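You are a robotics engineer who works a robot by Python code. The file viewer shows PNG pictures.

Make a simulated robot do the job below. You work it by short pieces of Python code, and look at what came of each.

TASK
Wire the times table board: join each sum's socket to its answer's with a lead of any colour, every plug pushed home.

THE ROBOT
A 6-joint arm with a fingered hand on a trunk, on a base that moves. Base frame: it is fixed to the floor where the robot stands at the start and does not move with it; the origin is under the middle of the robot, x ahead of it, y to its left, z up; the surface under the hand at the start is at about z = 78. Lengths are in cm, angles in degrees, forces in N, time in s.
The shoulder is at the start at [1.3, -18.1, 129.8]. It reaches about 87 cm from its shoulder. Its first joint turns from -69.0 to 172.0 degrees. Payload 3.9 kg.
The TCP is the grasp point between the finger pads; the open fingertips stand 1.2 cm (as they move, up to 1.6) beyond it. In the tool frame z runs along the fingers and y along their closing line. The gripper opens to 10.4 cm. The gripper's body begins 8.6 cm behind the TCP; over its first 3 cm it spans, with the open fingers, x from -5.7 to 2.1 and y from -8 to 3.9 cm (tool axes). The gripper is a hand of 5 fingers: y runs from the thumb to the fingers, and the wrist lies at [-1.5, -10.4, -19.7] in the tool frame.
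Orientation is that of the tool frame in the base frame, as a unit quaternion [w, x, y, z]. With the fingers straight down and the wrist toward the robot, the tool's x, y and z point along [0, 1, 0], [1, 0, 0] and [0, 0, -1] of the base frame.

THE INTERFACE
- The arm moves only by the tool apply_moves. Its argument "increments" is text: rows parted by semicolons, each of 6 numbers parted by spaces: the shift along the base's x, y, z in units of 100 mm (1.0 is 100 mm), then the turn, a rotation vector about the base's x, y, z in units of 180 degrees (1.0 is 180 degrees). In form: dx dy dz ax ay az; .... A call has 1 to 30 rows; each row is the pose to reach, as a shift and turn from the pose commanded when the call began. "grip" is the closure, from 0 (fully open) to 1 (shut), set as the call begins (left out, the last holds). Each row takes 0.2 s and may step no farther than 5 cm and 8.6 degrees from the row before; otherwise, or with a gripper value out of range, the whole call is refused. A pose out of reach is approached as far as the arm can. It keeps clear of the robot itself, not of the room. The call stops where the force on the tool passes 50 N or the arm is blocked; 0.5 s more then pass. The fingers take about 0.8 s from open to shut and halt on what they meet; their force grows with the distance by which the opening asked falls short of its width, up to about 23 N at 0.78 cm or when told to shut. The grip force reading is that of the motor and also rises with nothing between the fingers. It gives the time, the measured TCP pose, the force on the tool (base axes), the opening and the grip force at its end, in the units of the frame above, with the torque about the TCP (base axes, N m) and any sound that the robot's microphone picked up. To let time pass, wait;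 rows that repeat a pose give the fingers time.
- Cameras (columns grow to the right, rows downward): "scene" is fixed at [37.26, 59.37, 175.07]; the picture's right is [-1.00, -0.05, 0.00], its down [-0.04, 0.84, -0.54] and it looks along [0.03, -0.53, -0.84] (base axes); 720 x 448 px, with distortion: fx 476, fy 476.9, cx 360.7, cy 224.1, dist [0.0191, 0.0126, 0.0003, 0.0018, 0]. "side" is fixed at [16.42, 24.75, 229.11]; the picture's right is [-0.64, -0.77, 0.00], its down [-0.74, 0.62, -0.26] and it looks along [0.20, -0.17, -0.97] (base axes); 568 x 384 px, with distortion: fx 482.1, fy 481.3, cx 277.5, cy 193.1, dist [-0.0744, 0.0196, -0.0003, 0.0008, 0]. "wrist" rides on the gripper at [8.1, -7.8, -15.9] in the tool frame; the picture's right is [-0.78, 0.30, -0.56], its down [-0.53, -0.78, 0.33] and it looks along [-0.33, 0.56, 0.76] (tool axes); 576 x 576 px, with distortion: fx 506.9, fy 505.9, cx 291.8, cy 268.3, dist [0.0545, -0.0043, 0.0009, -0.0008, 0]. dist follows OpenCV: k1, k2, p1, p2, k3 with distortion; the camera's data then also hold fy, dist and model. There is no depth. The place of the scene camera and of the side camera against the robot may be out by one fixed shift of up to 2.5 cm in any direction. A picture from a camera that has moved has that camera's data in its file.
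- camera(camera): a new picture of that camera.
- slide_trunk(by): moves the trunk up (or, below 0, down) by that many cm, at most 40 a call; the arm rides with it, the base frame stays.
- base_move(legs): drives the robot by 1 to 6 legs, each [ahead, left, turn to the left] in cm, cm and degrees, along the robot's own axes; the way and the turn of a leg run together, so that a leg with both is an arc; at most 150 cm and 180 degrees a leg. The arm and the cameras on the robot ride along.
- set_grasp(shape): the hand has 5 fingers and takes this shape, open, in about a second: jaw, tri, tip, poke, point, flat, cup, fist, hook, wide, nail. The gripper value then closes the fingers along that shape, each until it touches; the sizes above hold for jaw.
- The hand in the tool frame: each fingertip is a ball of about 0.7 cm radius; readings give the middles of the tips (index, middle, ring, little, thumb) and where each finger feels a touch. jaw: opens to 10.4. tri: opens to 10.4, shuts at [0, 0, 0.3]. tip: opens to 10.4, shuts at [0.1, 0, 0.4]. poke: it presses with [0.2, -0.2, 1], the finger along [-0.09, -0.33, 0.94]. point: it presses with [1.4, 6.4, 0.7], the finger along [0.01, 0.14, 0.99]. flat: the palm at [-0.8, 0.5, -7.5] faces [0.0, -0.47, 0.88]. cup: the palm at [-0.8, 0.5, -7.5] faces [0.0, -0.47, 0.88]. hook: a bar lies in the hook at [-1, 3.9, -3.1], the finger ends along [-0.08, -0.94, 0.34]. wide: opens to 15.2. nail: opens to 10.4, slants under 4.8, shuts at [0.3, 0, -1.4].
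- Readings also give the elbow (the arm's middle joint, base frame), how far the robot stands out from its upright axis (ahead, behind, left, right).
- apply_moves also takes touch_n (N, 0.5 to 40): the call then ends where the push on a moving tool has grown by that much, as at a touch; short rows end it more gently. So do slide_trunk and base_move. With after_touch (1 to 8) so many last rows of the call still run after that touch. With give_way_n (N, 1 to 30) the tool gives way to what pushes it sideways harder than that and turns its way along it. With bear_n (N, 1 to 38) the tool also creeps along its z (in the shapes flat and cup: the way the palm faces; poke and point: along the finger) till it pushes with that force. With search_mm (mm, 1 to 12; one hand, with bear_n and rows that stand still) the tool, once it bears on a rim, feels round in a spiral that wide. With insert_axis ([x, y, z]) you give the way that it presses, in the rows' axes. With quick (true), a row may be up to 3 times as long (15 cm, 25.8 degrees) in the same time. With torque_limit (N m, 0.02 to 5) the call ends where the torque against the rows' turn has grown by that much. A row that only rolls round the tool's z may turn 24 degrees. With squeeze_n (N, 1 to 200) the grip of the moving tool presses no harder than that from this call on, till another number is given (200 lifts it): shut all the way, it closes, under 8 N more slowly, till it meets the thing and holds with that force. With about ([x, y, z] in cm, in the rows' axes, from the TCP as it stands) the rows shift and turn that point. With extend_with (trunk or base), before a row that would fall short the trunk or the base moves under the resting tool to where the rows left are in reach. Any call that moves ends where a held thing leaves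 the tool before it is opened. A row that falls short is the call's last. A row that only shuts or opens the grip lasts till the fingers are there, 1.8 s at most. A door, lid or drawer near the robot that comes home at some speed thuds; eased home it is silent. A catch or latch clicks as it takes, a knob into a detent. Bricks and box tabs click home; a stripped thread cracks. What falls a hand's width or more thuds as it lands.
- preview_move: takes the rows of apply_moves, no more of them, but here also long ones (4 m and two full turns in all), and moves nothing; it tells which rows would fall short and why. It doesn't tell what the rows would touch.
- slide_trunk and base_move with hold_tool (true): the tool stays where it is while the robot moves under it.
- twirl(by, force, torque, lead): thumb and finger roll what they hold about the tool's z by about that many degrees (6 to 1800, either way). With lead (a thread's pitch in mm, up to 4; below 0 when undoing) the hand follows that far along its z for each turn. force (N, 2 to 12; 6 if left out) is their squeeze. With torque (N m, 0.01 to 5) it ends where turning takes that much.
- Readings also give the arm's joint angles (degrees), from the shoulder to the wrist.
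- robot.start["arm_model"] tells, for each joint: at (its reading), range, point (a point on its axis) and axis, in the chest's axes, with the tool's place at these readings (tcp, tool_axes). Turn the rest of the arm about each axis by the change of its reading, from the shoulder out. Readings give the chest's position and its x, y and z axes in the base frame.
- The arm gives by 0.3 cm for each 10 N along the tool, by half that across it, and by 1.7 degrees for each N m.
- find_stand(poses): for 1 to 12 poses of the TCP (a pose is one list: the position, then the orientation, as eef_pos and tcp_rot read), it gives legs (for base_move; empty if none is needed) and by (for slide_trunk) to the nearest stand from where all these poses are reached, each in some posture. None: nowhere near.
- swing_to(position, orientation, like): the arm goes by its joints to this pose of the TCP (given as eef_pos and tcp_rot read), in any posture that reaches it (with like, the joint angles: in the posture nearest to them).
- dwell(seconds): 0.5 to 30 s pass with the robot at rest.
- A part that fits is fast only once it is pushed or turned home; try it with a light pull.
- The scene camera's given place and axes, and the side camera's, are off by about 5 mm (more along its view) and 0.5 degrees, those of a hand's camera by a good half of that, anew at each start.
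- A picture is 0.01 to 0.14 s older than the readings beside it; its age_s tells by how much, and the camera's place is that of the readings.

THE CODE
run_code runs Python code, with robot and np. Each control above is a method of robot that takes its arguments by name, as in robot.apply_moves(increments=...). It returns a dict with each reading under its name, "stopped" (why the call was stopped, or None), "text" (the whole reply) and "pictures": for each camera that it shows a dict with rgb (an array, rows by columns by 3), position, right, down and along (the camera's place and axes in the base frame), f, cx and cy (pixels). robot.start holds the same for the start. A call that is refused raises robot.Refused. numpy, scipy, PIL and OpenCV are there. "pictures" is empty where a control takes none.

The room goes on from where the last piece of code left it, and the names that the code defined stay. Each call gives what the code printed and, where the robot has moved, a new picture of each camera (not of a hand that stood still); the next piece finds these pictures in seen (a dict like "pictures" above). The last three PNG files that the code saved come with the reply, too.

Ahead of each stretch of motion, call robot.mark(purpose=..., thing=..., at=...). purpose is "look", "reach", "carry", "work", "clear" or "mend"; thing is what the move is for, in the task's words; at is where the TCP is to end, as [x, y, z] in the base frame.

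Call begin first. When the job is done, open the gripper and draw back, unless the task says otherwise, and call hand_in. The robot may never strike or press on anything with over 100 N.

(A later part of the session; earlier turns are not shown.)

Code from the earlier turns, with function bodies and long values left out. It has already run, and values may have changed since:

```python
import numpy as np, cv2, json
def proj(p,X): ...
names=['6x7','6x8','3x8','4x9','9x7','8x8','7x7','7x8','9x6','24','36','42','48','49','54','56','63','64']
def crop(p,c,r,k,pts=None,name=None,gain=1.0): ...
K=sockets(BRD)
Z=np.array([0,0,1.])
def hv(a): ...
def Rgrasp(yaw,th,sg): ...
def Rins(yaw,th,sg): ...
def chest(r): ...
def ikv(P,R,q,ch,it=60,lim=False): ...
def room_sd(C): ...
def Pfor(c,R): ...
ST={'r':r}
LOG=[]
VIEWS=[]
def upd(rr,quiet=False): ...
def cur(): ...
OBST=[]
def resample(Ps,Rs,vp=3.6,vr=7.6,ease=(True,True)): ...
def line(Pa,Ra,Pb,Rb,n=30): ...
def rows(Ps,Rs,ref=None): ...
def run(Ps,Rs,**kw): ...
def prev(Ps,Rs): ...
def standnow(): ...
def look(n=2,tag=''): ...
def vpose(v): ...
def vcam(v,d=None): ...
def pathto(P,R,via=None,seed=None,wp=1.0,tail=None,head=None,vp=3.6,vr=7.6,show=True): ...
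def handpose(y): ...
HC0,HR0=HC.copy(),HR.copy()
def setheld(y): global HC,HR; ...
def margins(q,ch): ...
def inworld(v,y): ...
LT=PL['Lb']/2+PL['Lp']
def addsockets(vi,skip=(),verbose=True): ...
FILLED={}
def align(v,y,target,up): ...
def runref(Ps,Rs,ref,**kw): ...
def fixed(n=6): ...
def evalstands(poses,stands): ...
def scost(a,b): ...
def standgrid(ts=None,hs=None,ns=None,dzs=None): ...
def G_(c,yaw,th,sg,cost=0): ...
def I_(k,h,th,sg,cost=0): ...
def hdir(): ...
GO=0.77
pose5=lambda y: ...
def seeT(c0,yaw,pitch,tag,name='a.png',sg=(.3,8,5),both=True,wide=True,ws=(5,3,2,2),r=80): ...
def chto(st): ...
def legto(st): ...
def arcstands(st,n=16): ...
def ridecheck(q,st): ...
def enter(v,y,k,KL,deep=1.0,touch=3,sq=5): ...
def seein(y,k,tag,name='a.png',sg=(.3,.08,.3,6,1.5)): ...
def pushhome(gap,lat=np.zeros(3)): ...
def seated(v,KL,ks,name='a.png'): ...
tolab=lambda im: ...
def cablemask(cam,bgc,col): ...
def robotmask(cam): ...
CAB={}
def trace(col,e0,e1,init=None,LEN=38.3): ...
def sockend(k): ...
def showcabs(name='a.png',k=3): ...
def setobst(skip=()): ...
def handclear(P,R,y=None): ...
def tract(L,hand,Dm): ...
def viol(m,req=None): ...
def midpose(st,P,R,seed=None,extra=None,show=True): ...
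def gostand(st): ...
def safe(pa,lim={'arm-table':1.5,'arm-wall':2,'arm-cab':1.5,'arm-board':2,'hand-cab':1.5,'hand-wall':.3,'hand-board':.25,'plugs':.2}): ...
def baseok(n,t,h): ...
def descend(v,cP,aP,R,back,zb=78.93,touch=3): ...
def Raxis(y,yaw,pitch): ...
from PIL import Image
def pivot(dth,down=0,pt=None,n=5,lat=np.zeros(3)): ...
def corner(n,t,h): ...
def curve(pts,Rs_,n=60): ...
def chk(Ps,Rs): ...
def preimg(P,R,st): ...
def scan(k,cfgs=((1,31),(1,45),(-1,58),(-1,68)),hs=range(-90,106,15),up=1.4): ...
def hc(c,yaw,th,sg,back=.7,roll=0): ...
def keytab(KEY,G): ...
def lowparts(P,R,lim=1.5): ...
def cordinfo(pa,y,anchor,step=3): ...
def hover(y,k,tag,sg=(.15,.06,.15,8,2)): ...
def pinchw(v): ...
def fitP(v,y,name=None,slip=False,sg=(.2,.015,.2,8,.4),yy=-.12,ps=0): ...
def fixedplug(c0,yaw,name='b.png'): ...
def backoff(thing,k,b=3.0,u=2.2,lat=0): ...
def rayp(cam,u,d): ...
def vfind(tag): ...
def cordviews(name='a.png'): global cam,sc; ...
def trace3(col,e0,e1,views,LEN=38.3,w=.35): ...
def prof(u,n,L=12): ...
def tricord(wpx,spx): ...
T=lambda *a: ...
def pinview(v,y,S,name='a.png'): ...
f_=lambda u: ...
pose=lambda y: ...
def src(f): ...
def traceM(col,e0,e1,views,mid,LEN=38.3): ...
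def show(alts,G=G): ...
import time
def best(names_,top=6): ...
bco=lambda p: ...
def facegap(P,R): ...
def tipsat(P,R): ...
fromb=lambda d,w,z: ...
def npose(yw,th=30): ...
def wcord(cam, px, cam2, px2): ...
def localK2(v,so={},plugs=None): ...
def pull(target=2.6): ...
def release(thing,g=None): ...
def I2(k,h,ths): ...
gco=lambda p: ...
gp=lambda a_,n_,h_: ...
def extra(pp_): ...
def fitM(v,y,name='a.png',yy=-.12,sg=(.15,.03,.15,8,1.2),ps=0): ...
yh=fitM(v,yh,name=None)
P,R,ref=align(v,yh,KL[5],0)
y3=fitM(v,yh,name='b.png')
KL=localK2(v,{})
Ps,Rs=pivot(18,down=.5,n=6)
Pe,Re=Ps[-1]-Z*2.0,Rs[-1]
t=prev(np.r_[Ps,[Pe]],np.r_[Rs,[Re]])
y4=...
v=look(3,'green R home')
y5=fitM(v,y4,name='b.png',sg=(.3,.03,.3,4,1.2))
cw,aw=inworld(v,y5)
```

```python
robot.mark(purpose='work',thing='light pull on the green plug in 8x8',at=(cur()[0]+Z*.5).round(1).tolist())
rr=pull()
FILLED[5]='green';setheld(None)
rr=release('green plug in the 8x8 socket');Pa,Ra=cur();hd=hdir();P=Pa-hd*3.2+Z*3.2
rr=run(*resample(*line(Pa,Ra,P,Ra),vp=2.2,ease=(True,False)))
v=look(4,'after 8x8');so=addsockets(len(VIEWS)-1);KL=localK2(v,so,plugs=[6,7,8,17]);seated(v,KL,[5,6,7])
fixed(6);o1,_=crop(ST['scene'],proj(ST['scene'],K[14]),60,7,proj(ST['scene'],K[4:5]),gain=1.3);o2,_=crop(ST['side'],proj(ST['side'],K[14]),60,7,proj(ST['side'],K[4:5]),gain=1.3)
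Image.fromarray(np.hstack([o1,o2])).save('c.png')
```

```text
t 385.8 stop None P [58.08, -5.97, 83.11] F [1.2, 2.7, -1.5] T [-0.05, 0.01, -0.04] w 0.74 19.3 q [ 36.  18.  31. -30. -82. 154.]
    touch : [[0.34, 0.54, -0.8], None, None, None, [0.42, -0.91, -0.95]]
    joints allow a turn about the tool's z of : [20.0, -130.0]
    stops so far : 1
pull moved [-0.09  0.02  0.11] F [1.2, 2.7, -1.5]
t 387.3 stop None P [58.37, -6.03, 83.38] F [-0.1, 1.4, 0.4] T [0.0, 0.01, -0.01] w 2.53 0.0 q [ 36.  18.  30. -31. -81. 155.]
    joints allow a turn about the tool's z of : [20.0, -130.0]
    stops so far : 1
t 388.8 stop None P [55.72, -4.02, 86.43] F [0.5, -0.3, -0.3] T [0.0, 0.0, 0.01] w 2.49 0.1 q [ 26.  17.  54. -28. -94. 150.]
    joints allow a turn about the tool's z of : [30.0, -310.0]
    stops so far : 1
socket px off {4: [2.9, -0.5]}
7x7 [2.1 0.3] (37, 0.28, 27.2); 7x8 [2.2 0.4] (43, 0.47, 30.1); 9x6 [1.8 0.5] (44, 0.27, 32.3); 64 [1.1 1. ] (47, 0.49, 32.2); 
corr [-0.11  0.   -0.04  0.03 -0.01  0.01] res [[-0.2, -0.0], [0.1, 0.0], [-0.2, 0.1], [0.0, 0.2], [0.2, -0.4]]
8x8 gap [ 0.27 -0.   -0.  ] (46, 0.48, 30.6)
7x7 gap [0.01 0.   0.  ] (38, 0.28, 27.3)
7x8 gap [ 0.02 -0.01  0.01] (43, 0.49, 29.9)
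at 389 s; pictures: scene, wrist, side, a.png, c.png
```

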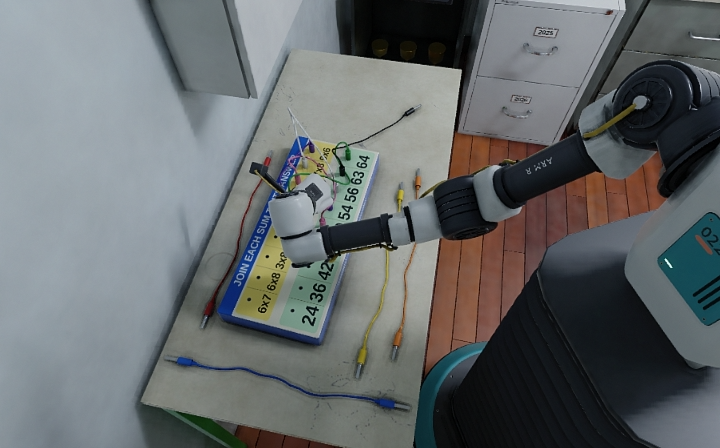

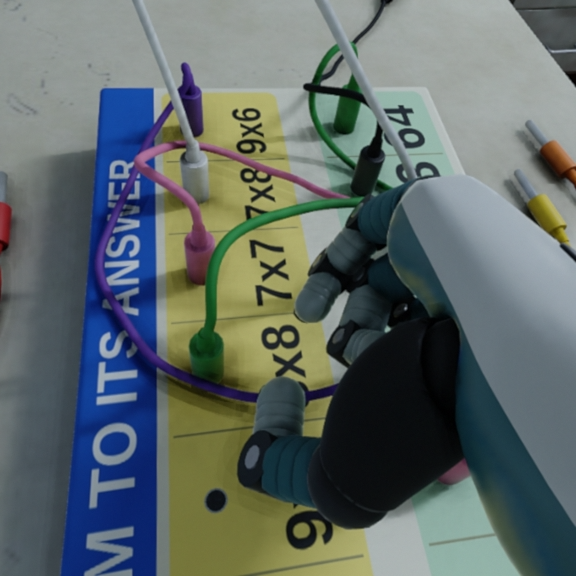

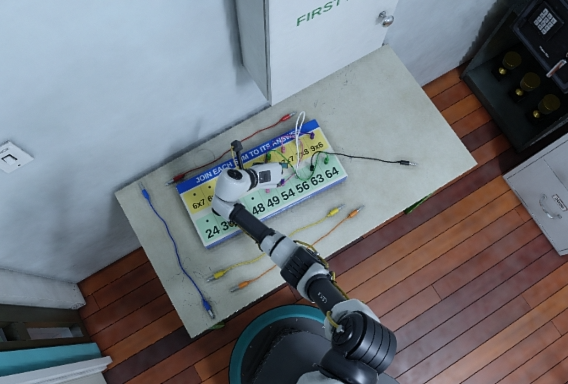

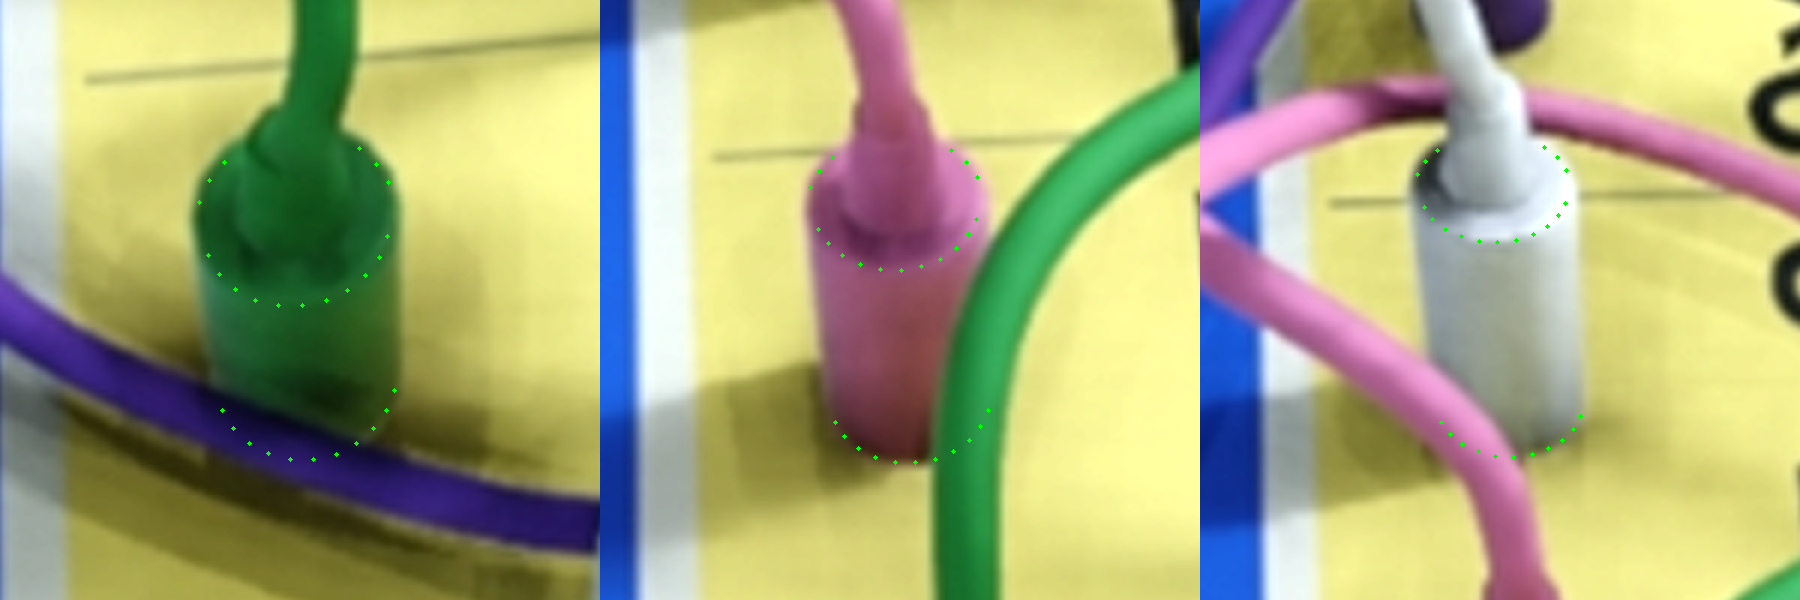

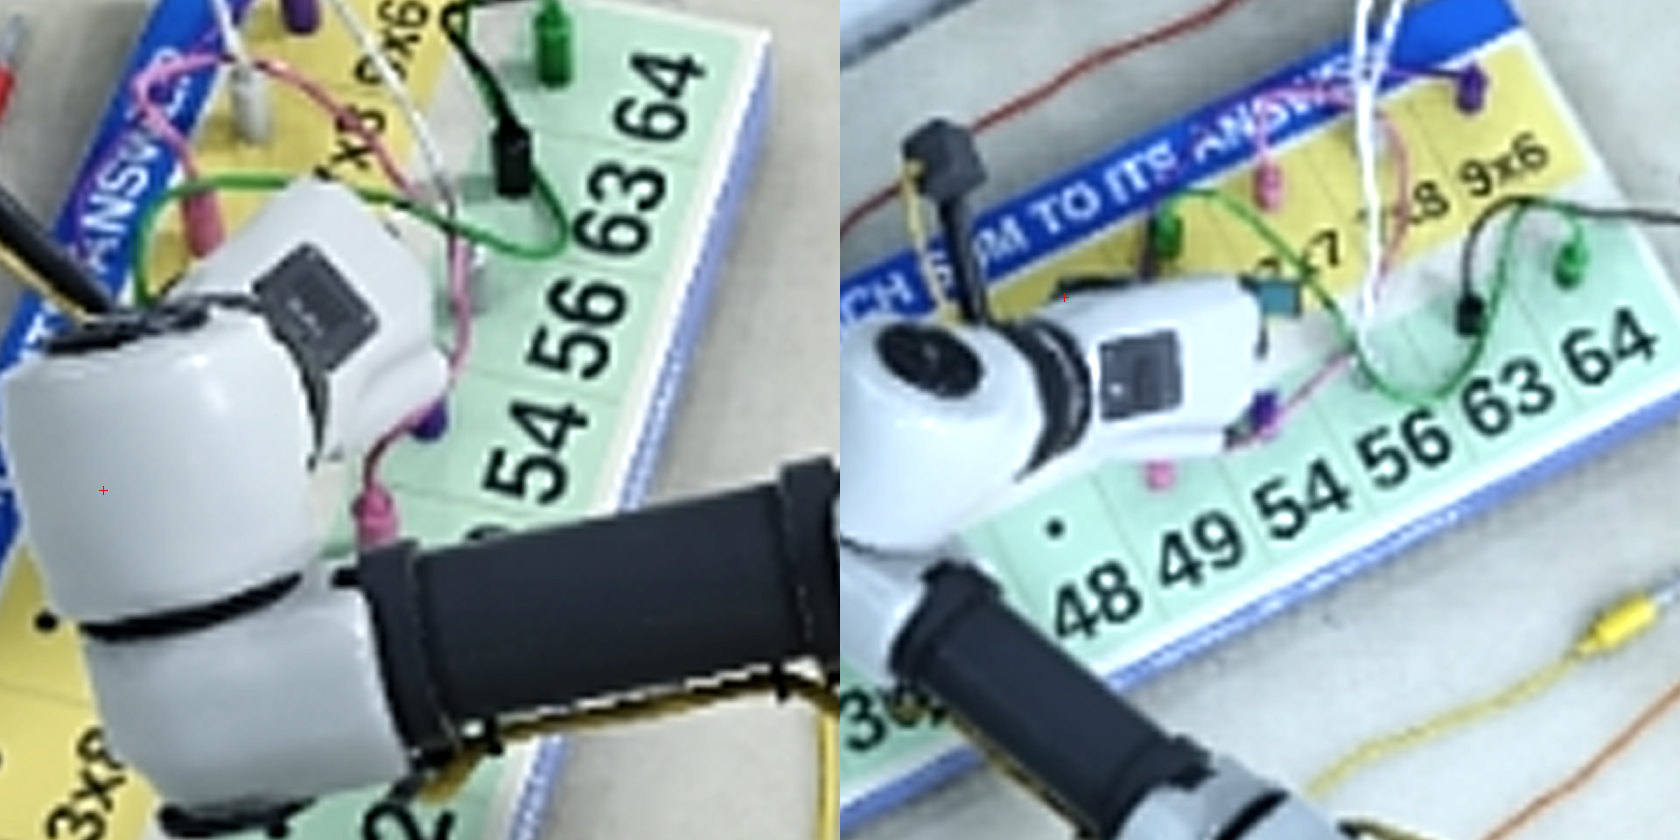

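```python
vh=vfind('green R home');KLh=localK2(vh,{},plugs=[6,7,8,17]);seated(vh,KLh,[5,6])
for l in LOG[-8:]:print(l['clock'],l['eef_pos'],l['contact_force'],l.get('mean force'),l['grip_width'],l['gripper_force'],l.get('heard'))
print(vpose(vh)[0])
v=VIEWS[-1];cam=vcam(v);crop(cam,proj(cam,KL[5]+Z*1.2),42,11,name='b.png',gain=1.9);None
```

```text
7x7 [1.5 0.2] (49, 0.47, 36.7); 7x8 [ 0.8 -0.1] (44, 0.52, 27.3); 9x6 [ 1.9 -1.4] (40, 0.34, 27.5); 64 [1.4 0.4] (47, 0.3, 34.0); 
corr [-0.03  0.05  0.02 -0.05 -0.04 -0.1 ] res [[-0.2, -0.2], [0.5, -0.1], [-0.6, 1.1], [0.1, -0.4]]
8x8 gap [ 0.19  0.05 -0.02] (29, 0.76, 13.7)
7x7 gap [ 0.01 -0.    0.01] (49, 0.27, 37.2)
379.2 [58.55, -6.52, 86.05] [-0.2, 0.3, 3.0] None 0.82 3.2 None
380.8 [58.34, -6.22, 85.45] [-0.3, 1.8, 3.8] None 0.87 6.0 None
383.8 [58.18, -6.01, 83.52] [-2.8, 4.4, 12.7] None 0.94 19.6 None
384.5 [58.16, -5.99, 83.02] [-3.3, 3.4, 12.1] None 0.94 19.8 snap
385.0 [58.17, -5.99, 83.0] [-3.2, 4.1, 16.6] None 0.95 19.9 None
385.8 [58.08, -5.97, 83.11] [1.2, 2.7, -1.5] None 0.74 19.3 None
387.3 [58.37, -6.03, 83.38] [-0.1, 1.4, 0.4] None 2.53 0.0 None
388.8 [55.72, -4.02, 86.43] [0.5, -0.3, -0.3] None 2.49 0.1 None
[58.23 -5.83 83.19]
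at 389 s; pictures: a.png, b.png
```

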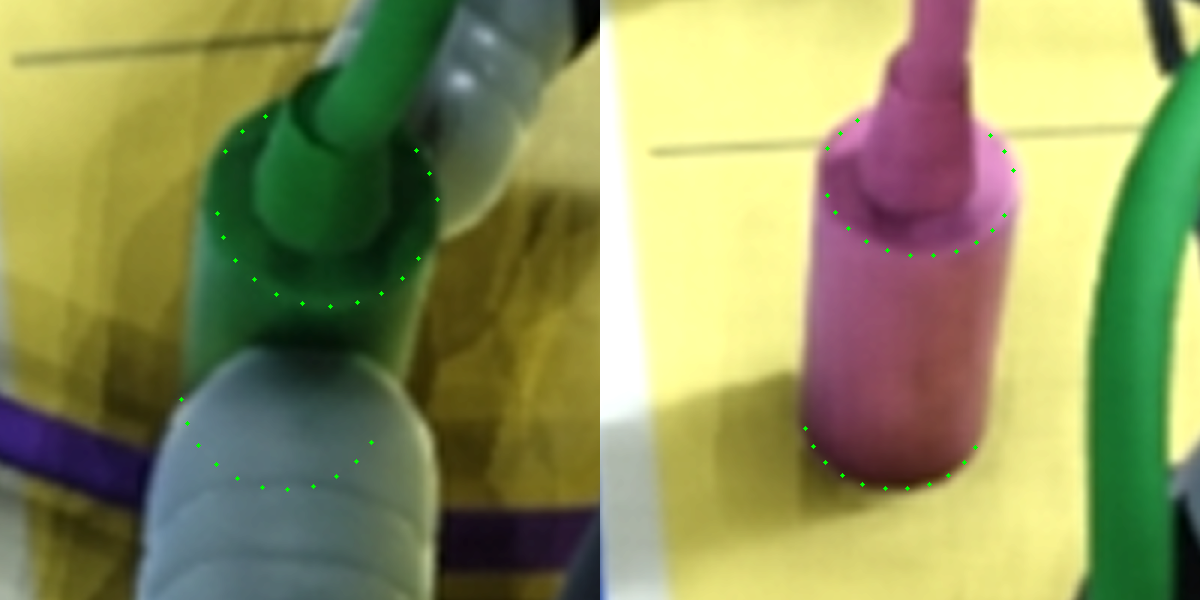

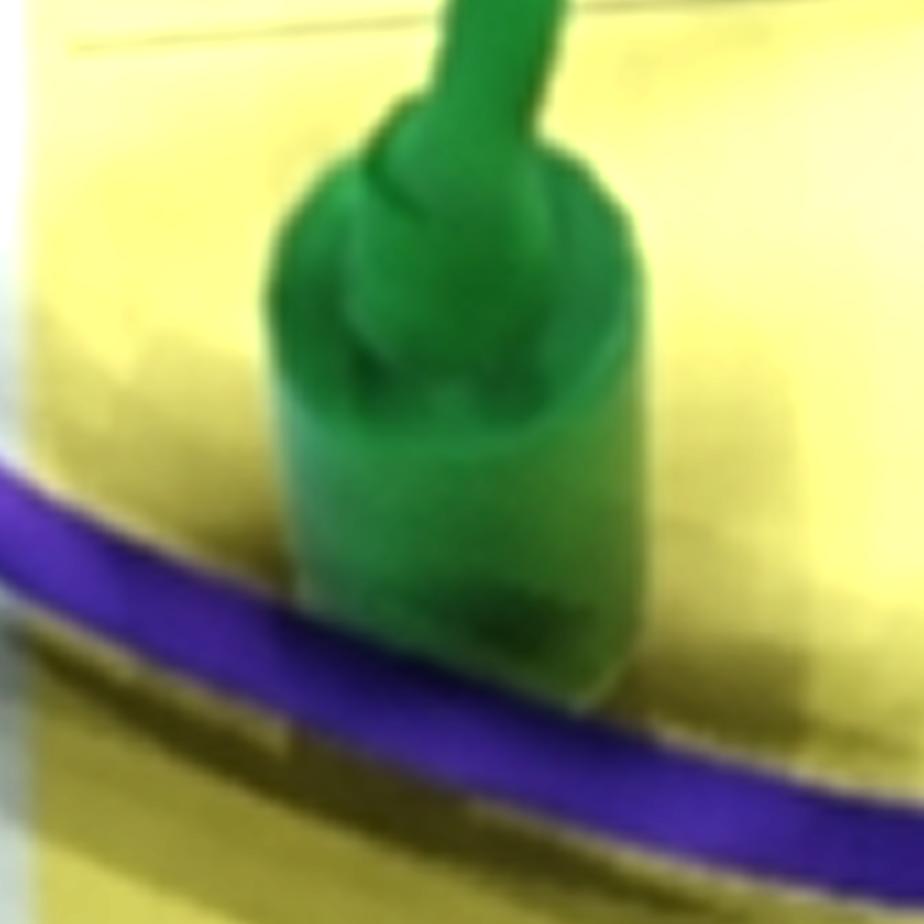

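```python
def repress(k,thing,plugs=None,ht=2.15,F=17):
    v=VIEWS[-1];ref=vpose(v);R=ref[1];hd=hdir();pt=np.array([.3,-.12,-1.15]);KL=localK2(v,{},plugs=[p for p in FILLED if p!=k]);Pg=KL[k]+Z*ht-R@pt
    pa=resample(*curve([ref[0],Pg-hd*1.2+Z*.7,Pg],R),vp=1.4,ease=(True,True))
    robot.mark(purpose='mend',thing=thing+': press it home again',at=Pg.round(1).tolist())
    rr=runref(*pa,ref,touch_n=4)
    v=look(2,'regrip');KL=localK2(v,{},plugs=[p for p in FILLED if p!=k]);d=KL[k]+Z*ht-(vpose(v)[0]+vpose(v)[1]@pt);print('off',d)
    if rr['stopped'] or np.abs(d).max()>.4:return False
    Pa,Ra=vpose(v);rr=runref([Pa+d]*2,[Ra]*2,(Pa,Ra),grip=1.0,squeeze_n=20)
    Pa,Ra=cur();robot.mark(purpose='work',thing=thing+': push home',at=(Pa-Z*.3).round(1).tolist())
    rr=run(np.array([Pa-Z*h for h in(.2,.4,.6,.8,1.0,1.2)]),np.array([Ra]*6),touch_n=F);return True
def letgo(k,thing,b=3.2,u=3.2,lat=0):
    Pa,Ra=cur();hd=hdir();F=ST['r']['contact_force'][2]
    robot.mark(purpose='clear',thing=thing,at=(Pa-hd*b+Z*u).round(1).tolist())
    rr=upd(robot.apply_moves(increments=rows([Pa+Z*(F-6)/16.5],[Ra]),grip=GO))
    Pa,Ra=cur();rr=run(*resample(*line(Pa,Ra,Pa-hd*b+Z*u+np.cross(Z,hd)*lat,Ra),vp=2.2,ease=(True,False)))
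    v=look(4,'after '+names[k]);so=addsockets(len(VIEWS)-1);KL=localK2(v,so,plugs=[p for p in FILLED if p!=k]);seated(v,KL,[k]);return v
if repress(5,'green plug in 8x8'):
    if ST['r']['contact_force'][2]>11:v=letgo(5,'green plug in the 8x8 socket')
```

```text
9x6 [1.8 0.5] (44, 0.27, 32.3); 7x7 [2.1 0.3] (37, 0.28, 27.2); 7x8 [2.2 0.4] (43, 0.47, 30.1); 63 [1.5 0.7] (51, 0.27, 33.7); 64 [1.1 1. ] (47, 0.49, 32.2); 
corr [-0.09 -0.   -0.04  0.02 -0.02 -0.04] res [[0.1, 0.2], [-0.1, 0.0], [-0.3, 0.1], [-0.1, -0.1], [0.3, -0.3]]
t 390.9 stop None P [58.32, -6.2, 84.25] F [0.6, 0.4, 0.6] T [0.02, -0.02, -0.04] w 2.49 0.0 q [ 36.  18.  33. -30. -83. 154.]
    joints allow a turn about the tool's z of : [20.0, -130.0]
    stops so far : 1
9x6 [0.2 1.7] (41, 0.29, 30.0); 7x7 [-0.5  2. ] (49, 0.27, 37.9); 7x8 [-0.6  1.9] (43, 0.28, 29.1); 63 [-0.9  2.2] (39, 0.28, 28.8); 64 [ 0.6 -1.7] (44, 0.28, 31.8); 
corr [ 0.06  0.06 -0.05 -0.01  0.04 -0.05] res [[-0.4, -0.2], [0.0, -0.0], [0.3, -0.2], [0.7, -0.5], [-0.7, 3.1]]
off [-0.03 -0.04 -0.07]
t 393.5 stop None P [58.3, -6.04, 84.17] F [-2.2, 1.6, 3.4] T [0.0, -0.01, -0.02] w 0.76 19.5 q [ 36.  18.  33. -30. -83. 154.]
    touch : [[0.07, 0.44, -0.9], None, None, None, [0.21, -0.8, -1.05]]
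    joints allow a turn about the tool's z of : [20.0, -130.0]
    stops so far : 1
t 395.6 stop stopped in row 6: the force on the tool changed by as much as was asked; the commanded pose now lies on the row's line, as far along as the tool got P [58.33, -6.14, 83.93] F [-5.3, 2.9, 5.1] T [-0.01, -0.03, -0.05] w 0.86 19.5 q [ 37.  18.  30. -31. -82. 154.]
    touch : [[0.22, 0.55, -0.86], None, None, None, [0.19, -0.78, -1.02]]
    joints allow a turn about the tool's z of : [20.0, -130.0]
    stops so far : 1
    stopped in row 6 : the force on the tool changed by as much as was asked; the commanded pose now lies on the row's line, as far along as the tool got
at 396 s; pictures: scene, wrist, side
```

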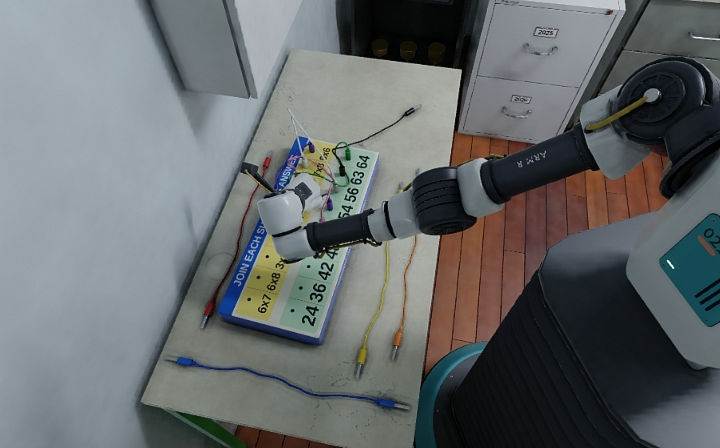

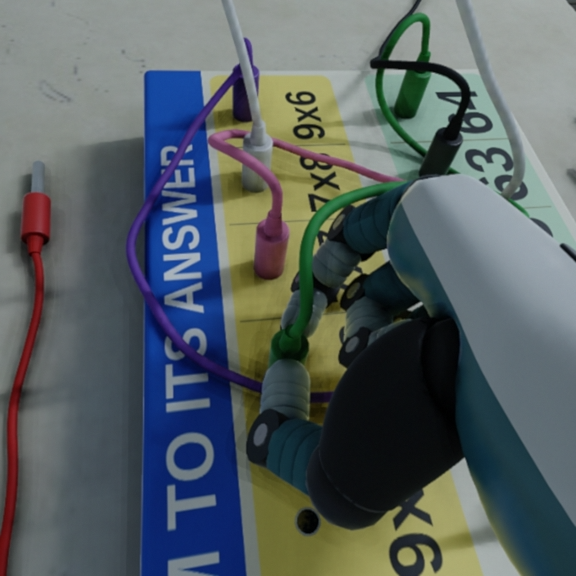

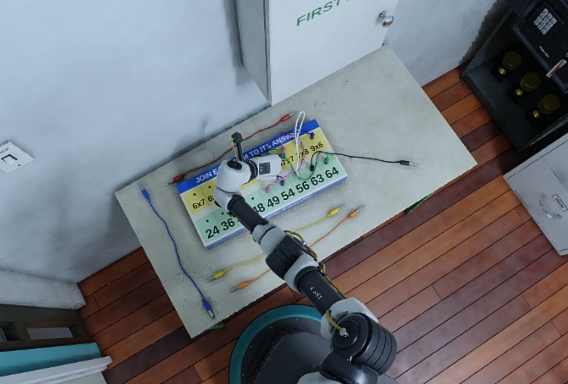

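```python
v=letgo(5,'green plug in the 8x8 socket')
```

```text
t 398.0 stop None P [58.38, -6.25, 83.7] F [0.9, 0.5, -0.3] T [0.0, 0.01, -0.04] w 2.5 0.1 q [ 36.  18.  30. -31. -81. 155.]
    joints allow a turn about the tool's z of : [20.0, -130.0]
    stops so far : 1
t 399.4 stop None P [55.79, -4.12, 86.81] F [1.2, -0.5, 0.8] T [0.01, 0.0, 0.03] w 2.45 0.1 q [ 26.  18.  54. -29. -95. 150.]
    joints allow a turn about the tool's z of : [30.0, -310.0]
    stops so far : 1
socket px off {4: [2.8, 0.4]}
9x6 [1.6 1.6] (44, 0.26, 31.5); 7x7 [2.2 1.8] (41, 0.45, 27.7); 7x8 [2.2 1.3] (43, 0.53, 26.4); 63 [0.9 1.8] (48, 0.49, 31.4); 64 [0.8 1.9] (41, 0.48, 28.2); 
corr [-0.1   0.02 -0.11  0.03 -0.02  0.03] res [[-0.2, 0.1], [0.1, 0.2], [-0.1, -0.4], [-0.3, 0.4], [0.2, -0.3], [0.2, -0.2]]
8x8 gap [ 0.11  0.02 -0.  ] (47, 0.26, 33.7)
at 399 s; pictures: scene, wrist, side, a.png
```

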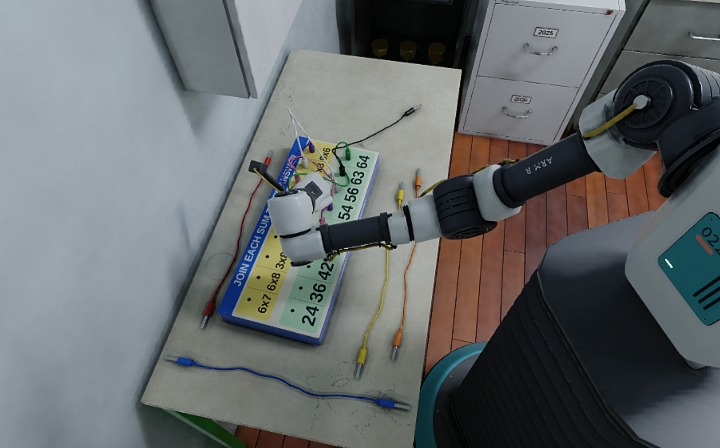

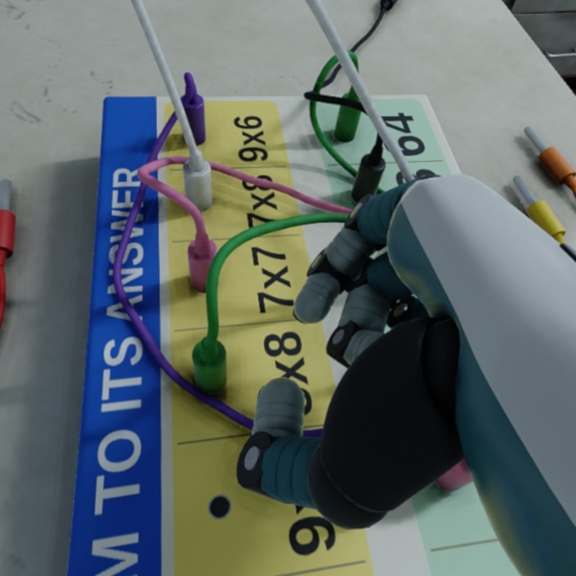

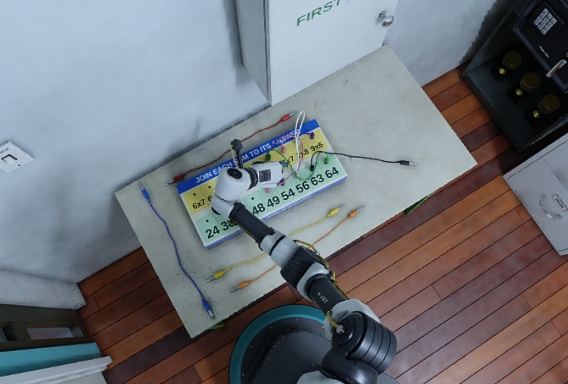

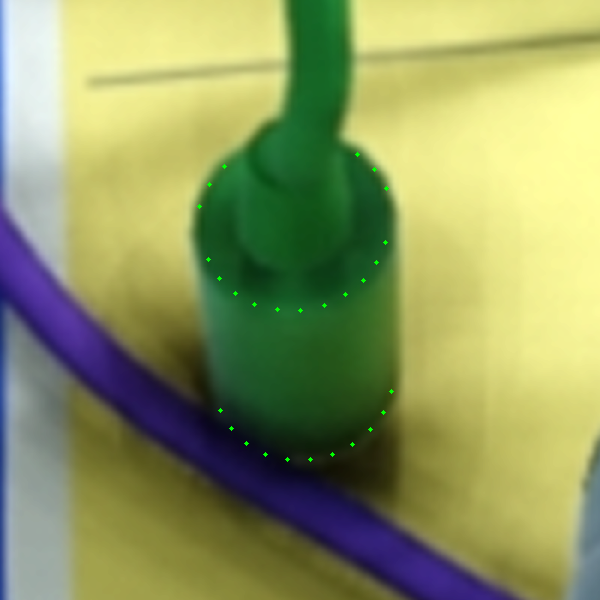

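```python
fixed(8);r_=fixedplug(np.array([30,-40,78.8]),-135);bR=(r_[0][0]+r_[1][0])/2;yb=(r_[0][1]+r_[1][1])/2
so_=np.round(proj(ST['scene'],K[14]))-60-.43;do_=np.round(proj(ST['side'],K[14]))-60-.43
s_=np.array([(145,290),(140,230),(170,185),(250,180),(330,190),(420,205),(500,248),(545,255),(563,235),(545,190),(480,80),(460,30)])/7+so_
d_=(np.array([(1170,200),(1220,200),(1280,250),(1330,310),(1380,385),(1420,400),(1470,360),(1490,290),(1510,220),(1545,205),(1578,230)])-[840,0])/7+do_
C=traceM('green',sockend(17),sockend(5),[(ST['scene'],s_),(ST['side'],d_)],[(47,-19,90),(48,-18.5,86),(45,-15,84.5),(43.5,-11,87),(49,-8,90),(55,-7,91)])
print((C[::3]-[0,0,83.12]).round(1).tolist());setobst()
R=Rgrasp(yb,44,-1);Pg=Pfor(np.r_[bR[:2],78.93]-hv(yb)*.65,R);P=Pg+Z*3
pa=pathto(P,R,seed=[-30,50,55,-8,-46,69],head=np.array([-1.5,1.2,5.]),via=[(44,-8,99),(34,-25,94)],tail=Z*1.5);ok=safe(pa)
for p,R_ in list(zip(*pa))[::2]:print(p.round(1),handclear(p,R_).round(1))
```

```text
scene [ 29.57 -40.07  78.78] -137.0 (81, 0.25, 69.5)
side [ 29.65 -40.09  78.78] -138.1 (72, 0.26, 58.5)
cost 10.955457097501348
[[45.5, -18.9, 2.7], [45.5, -18.8, 5.6], [46.1, -18.6, 7.1], [47.8, -18.2, 6.0], [48.5, -17.4, 3.8], [47.4, -16.0, 1.9], [45.8, -13.7, 0.9], [44.8, -11.1, 1.0], [45.1, -9.0, 2.4], [46.7, -8.0, 4.4], [49.0, -7.9, 5.9], [52.0, -8.0, 7.0], [55.2, -7.6, 7.8], [57.6, -6.7, 7.2], [58.2, -5.9, 4.6]]
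q0 [  24.   18.   67.  -28. -105.  145.] q1 [-21.  52.  52.   2. -55.  60.]
arm-table 10.0, arm-wall 21.2, arm-cab 17.2, arm-board 8.5, hand-table 4.7, hand-wall 16.7, hand-cab 13.1, hand-board 4.0, self 4.1, plugs 2.5, joint 5.6, -j6 55.2, elbow 52.3, det 15.2
[[54.3, -2.9, 91.8], [49.9, -5.7, 95.6], [45.5, -8.8, 97.6], [41.2, -13.3, 97.1], [37.6, -18.9, 95.5], [34.9, -24.8, 93.2], [32.9, -30.7, 90.1], [31.2, -36.1, 86.2]]
21 rows; preview: every row is in reach
[55.4 -3.8 88. ] [10.5 15.4  5.5  2.9 -0.4]
[53.1 -3.7 92.9] [15.4 17.7 10.4  7.3  2.4]
[48.8 -6.4 96.3] [18.3 21.6 13.3  9.7  5.3]
[44.8 -9.4 97.6] [18.9 24.9 13.9 10.8  8. ]
[ 41.2 -13.4  97.1] [17.8 26.7 12.8 11.   9.5]
[ 38.1 -18.1  95.7] [16.1 27.8 11.1 11.1  9.2]
[ 35.5 -23.4  93.8] [14.1 28.7  9.5 10.1  7.3]
[ 33.3 -29.3  91. ] [11.7 29.8  8.6  6.4  5.2]
[ 31.6 -35.   87.1] [ 8.7 31.5  5.7  4.6  3.3]
[ 29.7 -39.6  83.2] [ 5.3 33.9  4.1  6.2  3.8]
[ 29.3 -40.5  81. ] [ 3.2 34.2  2.5  6.6  2.2]
at 399 s; pictures: scene, wrist, side
```

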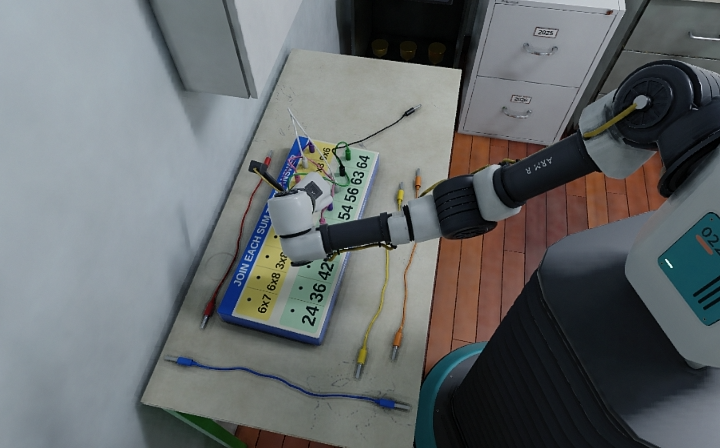

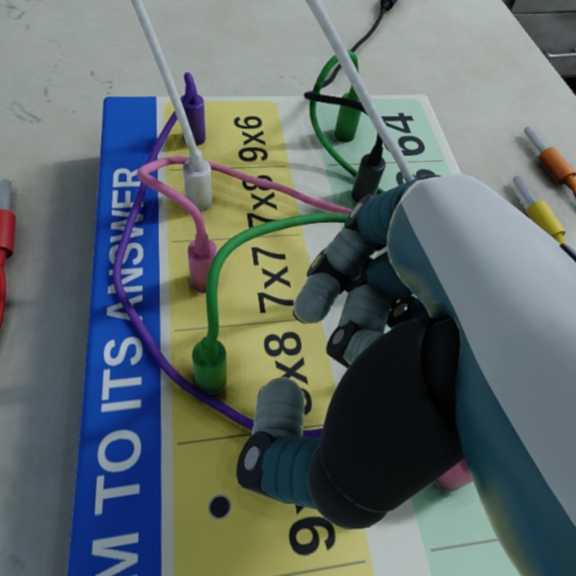

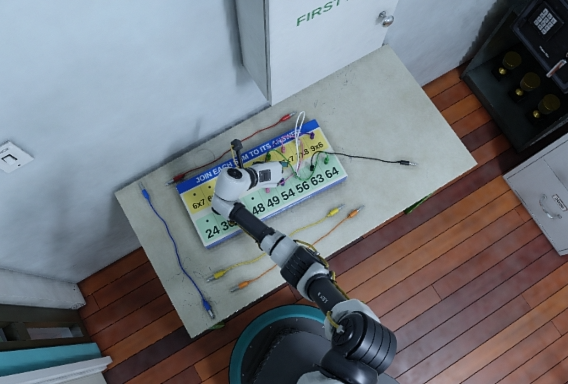

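```python
G=np.array([standnow()]);ch=chest(ST['r'])
for th in(36,39,42,44):
    R=Rgrasp(yb,th,-1);Pg=Pfor(np.r_[bR[:2],78.93]-hv(yb)*.65,R);C=HC0[11]@R.T+Pg
    print(th,handclear(Pg,R).round(1),'cam',C.round(1),'gap to board %.1f'%(room_sd(C[None])[0,3]-2),evalstands([(Pg,R),(Pg+Z*4,R)],G)[0].ravel().round(1))
for th in(36,40,44):
  for h in(-34,-28,-22):
    R=Rins(h,th,-1);P=Pfor(K[4]+Z*3.9,R);q=ikv(P[None],R[None],np.array([[27,16,41,-43,-80,165.]]),ch)[0];R2=Rins(h,60,-1);P2=Pfor(K[4]+Z*1.5,R2);q2=ikv(P2[None],R2[None],q,ch)[0]
    print(th,h,q[0].round(),margins(q,ch)[0][[3,8]].round(1),handclear(P,R).round(1),'| end',q2[0].round(),handclear(P2,R2).round(1))
```

```text
36 [ 0.2 34.6  2.1  7.3  1.6] cam [ 36.1 -22.3  87. ] gap to board 2.1 [1.7 2. ]
39 [ 0.2 34.5  1.1  6.9  0.8] cam [ 36.4 -22.   86.1] gap to board 1.1 [1.7 2.1]
42 [ 0.2 34.3  0.2  6.5 -0.1] cam [ 36.6 -21.8  85.2] gap to board 0.2 [1.6 2.3]
44 [ 0.2 34.2 -0.4  6.3 -0.6] cam [ 36.8 -21.6  84.6] gap to board -0.4 [1.5 2.3]
36 -34 [ 29.  11.  36. -54. -76. 177.] [2.7 2.7] [ 6.3 15.7  1.3  1.  -0.1] | end [ 39.  14.  27. -35. -79. 156.] [ 5.8 12.5  0.8  1.   0.1]
36 -28 [ 24.  12.  44. -54. -73. 172.] [2.6 2.3] [ 6.3 16.1  1.3  0.3 -0.4] | end [ 33.  14.  36. -35. -78. 150.] [ 5.8 13.4  0.8  0.7 -0.2]
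36 -22 [ 19.  13.  50. -53. -69. 168.] [2.4 2.2] [ 6.3 16.5  1.3 -0.1 -0.6] | end [ 29.  15.  43. -34. -76. 144.] [ 5.8 14.3  0.8  0.4 -0.5]
40 -34 [ 29.  12.  38. -50. -77. 172.] [3.9 2.9] [ 6.7 15.6  1.7  1.4 -0.4] | end [ 39.  14.  27. -35. -79. 156.] [ 5.8 12.5  0.8  1.   0.1]
40 -28 [ 24.  13.  45. -50. -74. 167.] [3.8 2.4] [ 6.7 16.   1.7  0.8 -0.7] | end [ 33.  14.  36. -35. -78. 150.] [ 5.8 13.4  0.8  0.7 -0.2]
40 -22 [ 20.  14.  51. -49. -71. 163.] [3.7 2.3] [ 6.7 16.5  1.7  0.4 -0.6] | end [ 29.  15.  43. -34. -76. 144.] [ 5.8 14.3  0.8  0.4 -0.5]
44 -34 [ 30.  12.  39. -47. -79. 167.] [5.1 3.1] [ 7.1 15.6  2.1  1.6 -0.7] | end [ 39.  14.  27. -35. -79. 156.] [ 5.8 12.5  0.8  1.   0.1]
44 -28 [ 25.  13.  46. -46. -76. 162.] [5.  2.6] [ 7.1 16.   2.1  1.3 -1. ] | end [ 33.  14.  36. -35. -78. 150.] [ 5.8 13.4  0.8  0.7 -0.2]
44 -22 [ 21.  14.  52. -45. -73. 158.] [4.9 2.5] [ 7.1 16.4  2.1  1.  -0.7] | end [ 29.  15.  43. -34. -76. 144.] [ 5.8 14.3  0.8  0.4 -0.5]
at 399 s; pictures: none, as the robot has not moved
```

```python
F0=dict(FILLED);CAB0=dict(CAB)
def scan2(k,cfgs,hs):
    for sg,th,up in cfgs:print(names[k],'P' if sg>0 else 'M',th,' '.join('%d:%.1f'%(h,min(handclear(Pfor(K[k]+Z*up,Rins(h,th,sg)),Rins(h,th,sg))[[1,2,3]])) for h in hs))
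for k,cf in((4,'M'),(12,'P'),(11,'P'),(3,'M'),(10,'P'),(9,'P'),(2,'M'),(1,'M'),(0,'M')):
    setobst();scan2(k,((1,29,1.6),) if cf=='P' else((-1,40,4.0),(-1,60,1.6)),range(-72,13,7));FILLED[k]='x'
FILLED.clear();FILLED.update(F0);setobst()
```

```text
9x7 M 40 -72:1.8 -65:1.8 -58:1.8 -51:1.8 -44:1.8 -37:1.8 -30:1.1 -23:0.6 -16:0.5 -9:0.8 -2:0.8 5:0.9 12:0.7
9x7 M 60 -72:0.9 -65:0.9 -58:0.9 -51:0.9 -44:0.9 -37:0.9 -30:0.8 -23:0.5 -16:0.2 -9:-0.3 -2:-0.8 5:-0.7 12:-0.2
48 P 29 -72:1.0 -65:1.0 -58:1.0 -51:1.0 -44:1.0 -37:1.0 -30:0.8 -23:0.3 -16:-0.1 -9:-0.5 -2:-0.6 5:-0.4 12:-0.7
42 P 29 -72:1.0 -65:1.0 -58:1.0 -51:1.0 -44:1.0 -37:1.0 -30:0.8 -23:0.3 -16:-0.1 -9:-0.5 -2:-0.6 5:-0.4 12:-0.7
4x9 M 40 -72:1.8 -65:1.8 -58:1.7 -51:1.2 -44:1.2 -37:1.3 -30:1.1 -23:0.6 -16:0.5 -9:0.8 -2:0.8 5:0.9 12:0.7
4x9 M 60 -72:0.9 -65:0.9 -58:0.9 -51:0.9 -44:0.9 -37:0.9 -30:0.8 -23:0.5 -16:0.2 -9:-0.3 -2:-0.8 5:-0.7 12:-0.2
36 P 29 -72:1.0 -65:1.0 -58:1.0 -51:1.0 -44:1.0 -37:1.0 -30:0.8 -23:0.3 -16:-0.1 -9:-0.5 -2:-0.6 5:-0.4 12:-0.7
24 P 29 -72:1.0 -65:1.0 -58:1.0 -51:1.0 -44:1.0 -37:1.0 -30:0.8 -23:0.3 -16:-0.1 -9:-0.5 -2:-0.6 5:-0.4 12:-0.7
3x8 M 40 -72:1.8 -65:1.8 -58:1.7 -51:1.2 -44:1.2 -37:1.3 -30:1.1 -23:0.6 -16:0.5 -9:0.8 -2:0.8 5:0.9 12:0.7
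3x8 M 60 -72:0.9 -65:0.9 -58:0.9 -51:0.9 -44:0.9 -37:0.9 -30:0.8 -23:0.5 -16:0.2 -9:-0.3 -2:-0.8 5:-0.7 12:-0.2
6x8 M 40 -72:1.8 -65:1.8 -58:1.7 -51:1.2 -44:1.2 -37:1.3 -30:1.1 -23:0.6 -16:0.5 -9:0.8 -2:0.8 5:0.9 12:0.7
6x8 M 60 -72:0.9 -65:0.9 -58:0.9 -51:0.9 -44:0.9 -37:0.9 -30:0.8 -23:0.5 -16:0.2 -9:-0.3 -2:-0.8 5:-0.7 12:-0.2
6x7 M 40 -72:1.8 -65:1.8 -58:1.8 -51:1.8 -44:1.8 -37:1.8 -30:1.1 -23:0.6 -16:0.5 -9:0.8 -2:0.8 5:0.9 12:0.7
6x7 M 60 -72:0.9 -65:0.9 -58:0.9 -51:0.9 -44:0.9 -37:0.9 -30:0.8 -23:0.5 -16:0.2 -9:-0.3 -2:-0.8 5:-0.7 12:-0.2
at 399 s; pictures: none, as the robot has not moved
```

```python
t0=time.time();OB_keep=list(OBST);OBST[:]=[o for o in OBST if o[1]>0]
GG=standgrid(ts=np.arange(19,62,6),hs=np.arange(-20,61,10),ns=(0,-6,-12,-18),dzs=(-4,-12,-20));print(len(GG))
def IM(k,h,ths=(39,60)):
    return ((names[k],h),0,[(Pfor(K[k]+Z*8,Rins(h,ths[0],-1)),Rins(h,ths[0],-1)),(Pfor(K[k]+Z*4,Rins(h,ths[0],-1)),Rins(h,ths[0],-1)),(Pfor(K[k]+Z*1.5,Rins(h,ths[1],-1)),Rins(h,ths[1],-1))])
p3=lambda x,y:np.array([x,y,78.78])
KY={'97':[IM(4,h,(35,60)) for h in(-26,-36)],'yL':[G_(p3(40,29.4),79,30,1)],'48':[I_(12,h,29,1) for h in(-28,-40)],'oL':[G_(p3(32.8,25.4),76,30,1)],'42':[I_(11,h,29,1) for h in(-28,-40)],
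'bfM':[G_(p3(75.9,31.7),-8,42,-1)],'bfP':[G_(p3(75.9,31.7),-8,30,1)],'49':[IM(3,h) for h in(-27,-40)],'bn172P':[G_(p3(34.9,38.1),172,30,1)],'bn172M':[G_(p3(34.9,38.1),172,40,-1)],'bn135P':[G_(p3(40,31),135,30,1)],
'36':[I_(10,h,29,1) for h in(-28,-40)],'rpin':[G_(p3(73.8,23.6),81,8,1)],'rL':[G_(p3(74.5,29),81,30,1)],'24':[I_(9,h,29,1) for h in(-28,-40)],'rR':[G_(p3(67,30),-45,42,-1)],'38':[IM(2,h) for h in(-27,-40)],
'yR':[G_(p3(32.3,-11),-110,42,-1)],'68':[IM(1,h) for h in(-27,-40)],'oR':[G_(p3(29.5,-3),-115,42,-1)],'67':[IM(0,h) for h in(-27,-40)]}
TB=keytab(KY,GG);OBST[:]=OB_keep;print(time.time()-t0)
for n in TB:
    j=TB[n].argmax();print(n,(TB[n]>1).sum(),GG[j].round(),TB[n][j].round(1))
def dp(seq,need=.9,top=3,start=None):
    paths=[(0,[],standnow() if start is None else start)]
    for n in seq:
        idx=np.where(TB[n]>need)[0]
        if not len(idx):print('no stand for',n);return
        pc=np.array([p[0] for p in paths]);ps=np.array([p[2] for p in paths]);new=[]
        for j in idx:
            c_=pc+scost(ps,GG[j]);i=c_.argmin();new.append((c_[i]+2*max(0,1.7-TB[n][j]),paths[i][1]+[(n,j)],GG[j]))
        paths=sorted(new,key=lambda p:p[0])
    p=paths[0];print('cost %.1f'%p[0]);last=None
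    for n,j in p[1]:
        if j!=last:print('\n  ',GG[j].round().astype(int).tolist(),end=': ')
        print('%s %.1f'%(n,TB[n][j]),end=', ');last=j
    print()
dp('97 yL 48 oL 42 bfM 49 bn135P 36 rpin rL 24 rR 38 yR 68 oR 67'.split())
```

```text
908
48.117141008377075
97 18 [-6. 61. 40.  4.] 1.6
yL 111 [-18.  61.   0.  -4.] 3.1
48 213 [-18.  49.   0. -20.] 3.1
oL 79 [-18.  61. -10.  -4.] 2.9
42 209 [-18.  55.   0. -20.] 3.1
bfM 119 [ 0. 19. 60. -4.] 1.5
bfP 84 [-12.  61.  40. -12.] 3.1
49 137 [ -6.  61. -10. -20.] 1.6
bn172P 193 [-18.  61.  20.   4.] 2.0
bn172M 2 [-18.  61.  60.   4.] 1.8
bn135P 229 [-18.  61.  30.   4.] 2.1
36 203 [-18.  61.   0. -20.] 3.1
rpin 151 [-6. 31. 50. -4.] 2.4
rL 127 [-6. 19. 60. -4.] 1.4
24 182 [-18.  61.   0. -20.] 3.0
rR 186 [-18.  19.  50. -12.] 2.0
38 126 [ -6.  61.   0. -12.] 2.1
yR 213 [-18.  61. -20. -20.] 3.1
68 114 [-12.  61.  20. -12.] 3.1
oR 172 [-18.  37.  30.   4.] 2.9
67 96 [-12.  61.  20. -12.] 3.0
cost 33.1

   [-18, 37, 20, -20]: 97 0.9, yL 1.6, 
   [-18, 37, 20, -4]: 48 1.3, oL 1.5, 42 1.8, 
   [-6, 43, 20, -4]: bfM 1.5, 49 1.4, bn135P 1.8, 36 1.1, rpin 2.4, rL 1.4, 24 1.3, 
   [-6, 61, 10, -4]: rR 1.7, 38 2.0, 
   [-6, 61, 10, 4]: yR 1.1, 68 1.5, oR 1.8, 67 1.2,
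at 399 s; pictures: none, as the robot has not moved
```

```python
OBST[:]=[o for o in OBST if o[1]>0]
G3=np.array([(n,t,h,z) for n in(-10,-14,-18,-21) for t in(31,36,41,46,51,56) for h in(4,10,16,22,28,34) for z in(3.7,-3,-9,-15) if baseok(n,t,h)]+[tuple(standnow())],float)
KY['97b']=[IM(4,h,(36,60)) for h in(-22,-28,-36)]
T3=keytab({n:KY[n] for n in('97b','yL','48','oL','42')},G3);OBST[:]=OB_keep
def best3(ns,top=5,T=T3,G=G3):
    s=np.min([T[n] for n in ns],0);print(ns)
    for j in np.argsort(-s)[:top]:print('   ',G[j].round(1),{n:round(float(T[n][j]),1) for n in T})
best3(['97b','yL','48','oL','42']);best3(['yL','48','oL','42']);best3(['97b','yL']);print({n:round(float(T3[n][-1]),1) for n in T3})
```

```text
['97b', 'yL', '48', 'oL', '42']
    [-18.  36.  22.  -9.] {'97b': 1.0, 'yL': 1.2, '48': 1.1, 'oL': 1.3, '42': 1.9}
    [-10.  51.   4.  -3.] {'97b': 0.9, 'yL': 1.8, '48': 1.1, 'oL': 1.2, '42': 1.6}
    [-14.  46.   4. -15.] {'97b': 1.1, 'yL': 0.8, '48': 2.0, 'oL': 0.8, '42': 2.6}
    [-18.  31.  28.  -9.] {'97b': 1.0, 'yL': 0.8, '48': 0.8, 'oL': 1.4, '42': 1.8}
    [-14.  41.  16.  -3.] {'97b': 1.0, 'yL': 0.8, '48': 0.8, 'oL': 1.6, '42': 1.5}
['yL', '48', 'oL', '42']
    [-21.  51.   4.  -9.] {'97b': -9.0, 'yL': 1.9, '48': 2.6, 'oL': 1.9, '42': 3.0}
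    [-21.  51.  10.  -3.] {'97b': -9.0, 'yL': 2.6, '48': 1.7, 'oL': 1.8, '42': 1.9}
    [-21.  56.   4.  -3.] {'97b': -9.0, 'yL': 2.6, '48': 1.7, 'oL': 2.1, '42': 2.1}
    [-14.  51.   4.  -3.] {'97b': -9.0, 'yL': 1.7, '48': 1.8, 'oL': 1.7, '42': 2.0}
    [-14.   56.    4.    3.7] {'97b': -9.0, 'yL': 2.3, '48': 1.7, 'oL': 2.0, '42': 1.9}
['97b', 'yL']
    [-10.  51.   4. -15.] {'97b': 1.2, 'yL': 1.1, '48': 0.4, 'oL': -9.0, '42': 1.3}
    [-14.  51.   4. -15.] {'97b': 1.1, 'yL': 1.8, '48': 1.5, 'oL': -9.0, '42': 2.1}
    [-14.  46.  10. -15.] {'97b': 1.1, 'yL': 1.6, '48': 0.6, 'oL': -9.0, '42': 1.6}
    [-10.  46.  10. -15.] {'97b': 1.1, 'yL': 1.1, '48': -9.0, 'oL': -9.0, '42': 0.8}
    [-14.  41.  16. -15.] {'97b': 1.1, 'yL': 1.5, '48': -9.0, 'oL': -9.0, '42': 1.2}
{'97b': 0.7, 'yL': -3.7, '48': 0.7, 'oL': -3.7, '42': 0.8}
at 399 s; pictures: none, as the robot has not moved
```

```python
R=Rgrasp(yb,39.5,-1);Pg=Pfor(np.r_[bR[:2],78.93]-hv(yb)*.65,R);P=Pg+Z*3
pa=pathto(P,R,seed=[-30,50,55,-8,-46,69],head=np.array([-1.5,1.2,5.]),via=[(44,-8,99),(34,-25,94)],tail=Z*1.5,show=False)
if safe(pa):
    robot.mark(purpose='reach',thing='black lead, right plug',at=Pg.round(1).tolist())
    rr=run(*pa)
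    c2,a2,yT=seeT(bR,yb,0,'black R pre',r=70,sg=(.2,5,4));v=VIEWS[-1];print(vpose(v)[0])
    fixed(6);o1,_=crop(ST['scene'],proj(ST['scene'],K[15]),70,6,proj(ST['scene'],K[4:5]),gain=1.3);o2,_=crop(ST['side'],proj(ST['side'],K[15]),70,6,proj(ST['side'],K[4:5]),gain=1.3)
    Image.fromarray(np.hstack([o1,o2])).save('c.png')
```

```text
21 rows; preview: every row is in reach
t 404.8 stop None P [29.39, -40.39, 81.08] F [0.0, 0.7, -0.2] T [-0.03, -0.01, 0.03] w 2.45 0.2 q [-23.  52.  53.   5. -52.  62.]
    joints allow a turn about the tool's z of : [30.0, -50.0]
    stops so far : 1
black R pre plug [ 29.44 -40.15  78.78] yaw -138.5 pitch -0.4 (74, 0.41, 48.3) in tool [  1.84  -0.01   1.64 141.1   -0.78]
[ 29.17 -40.43  81.22]
at 405 s; pictures: scene, wrist, side, a.png, c.png
```

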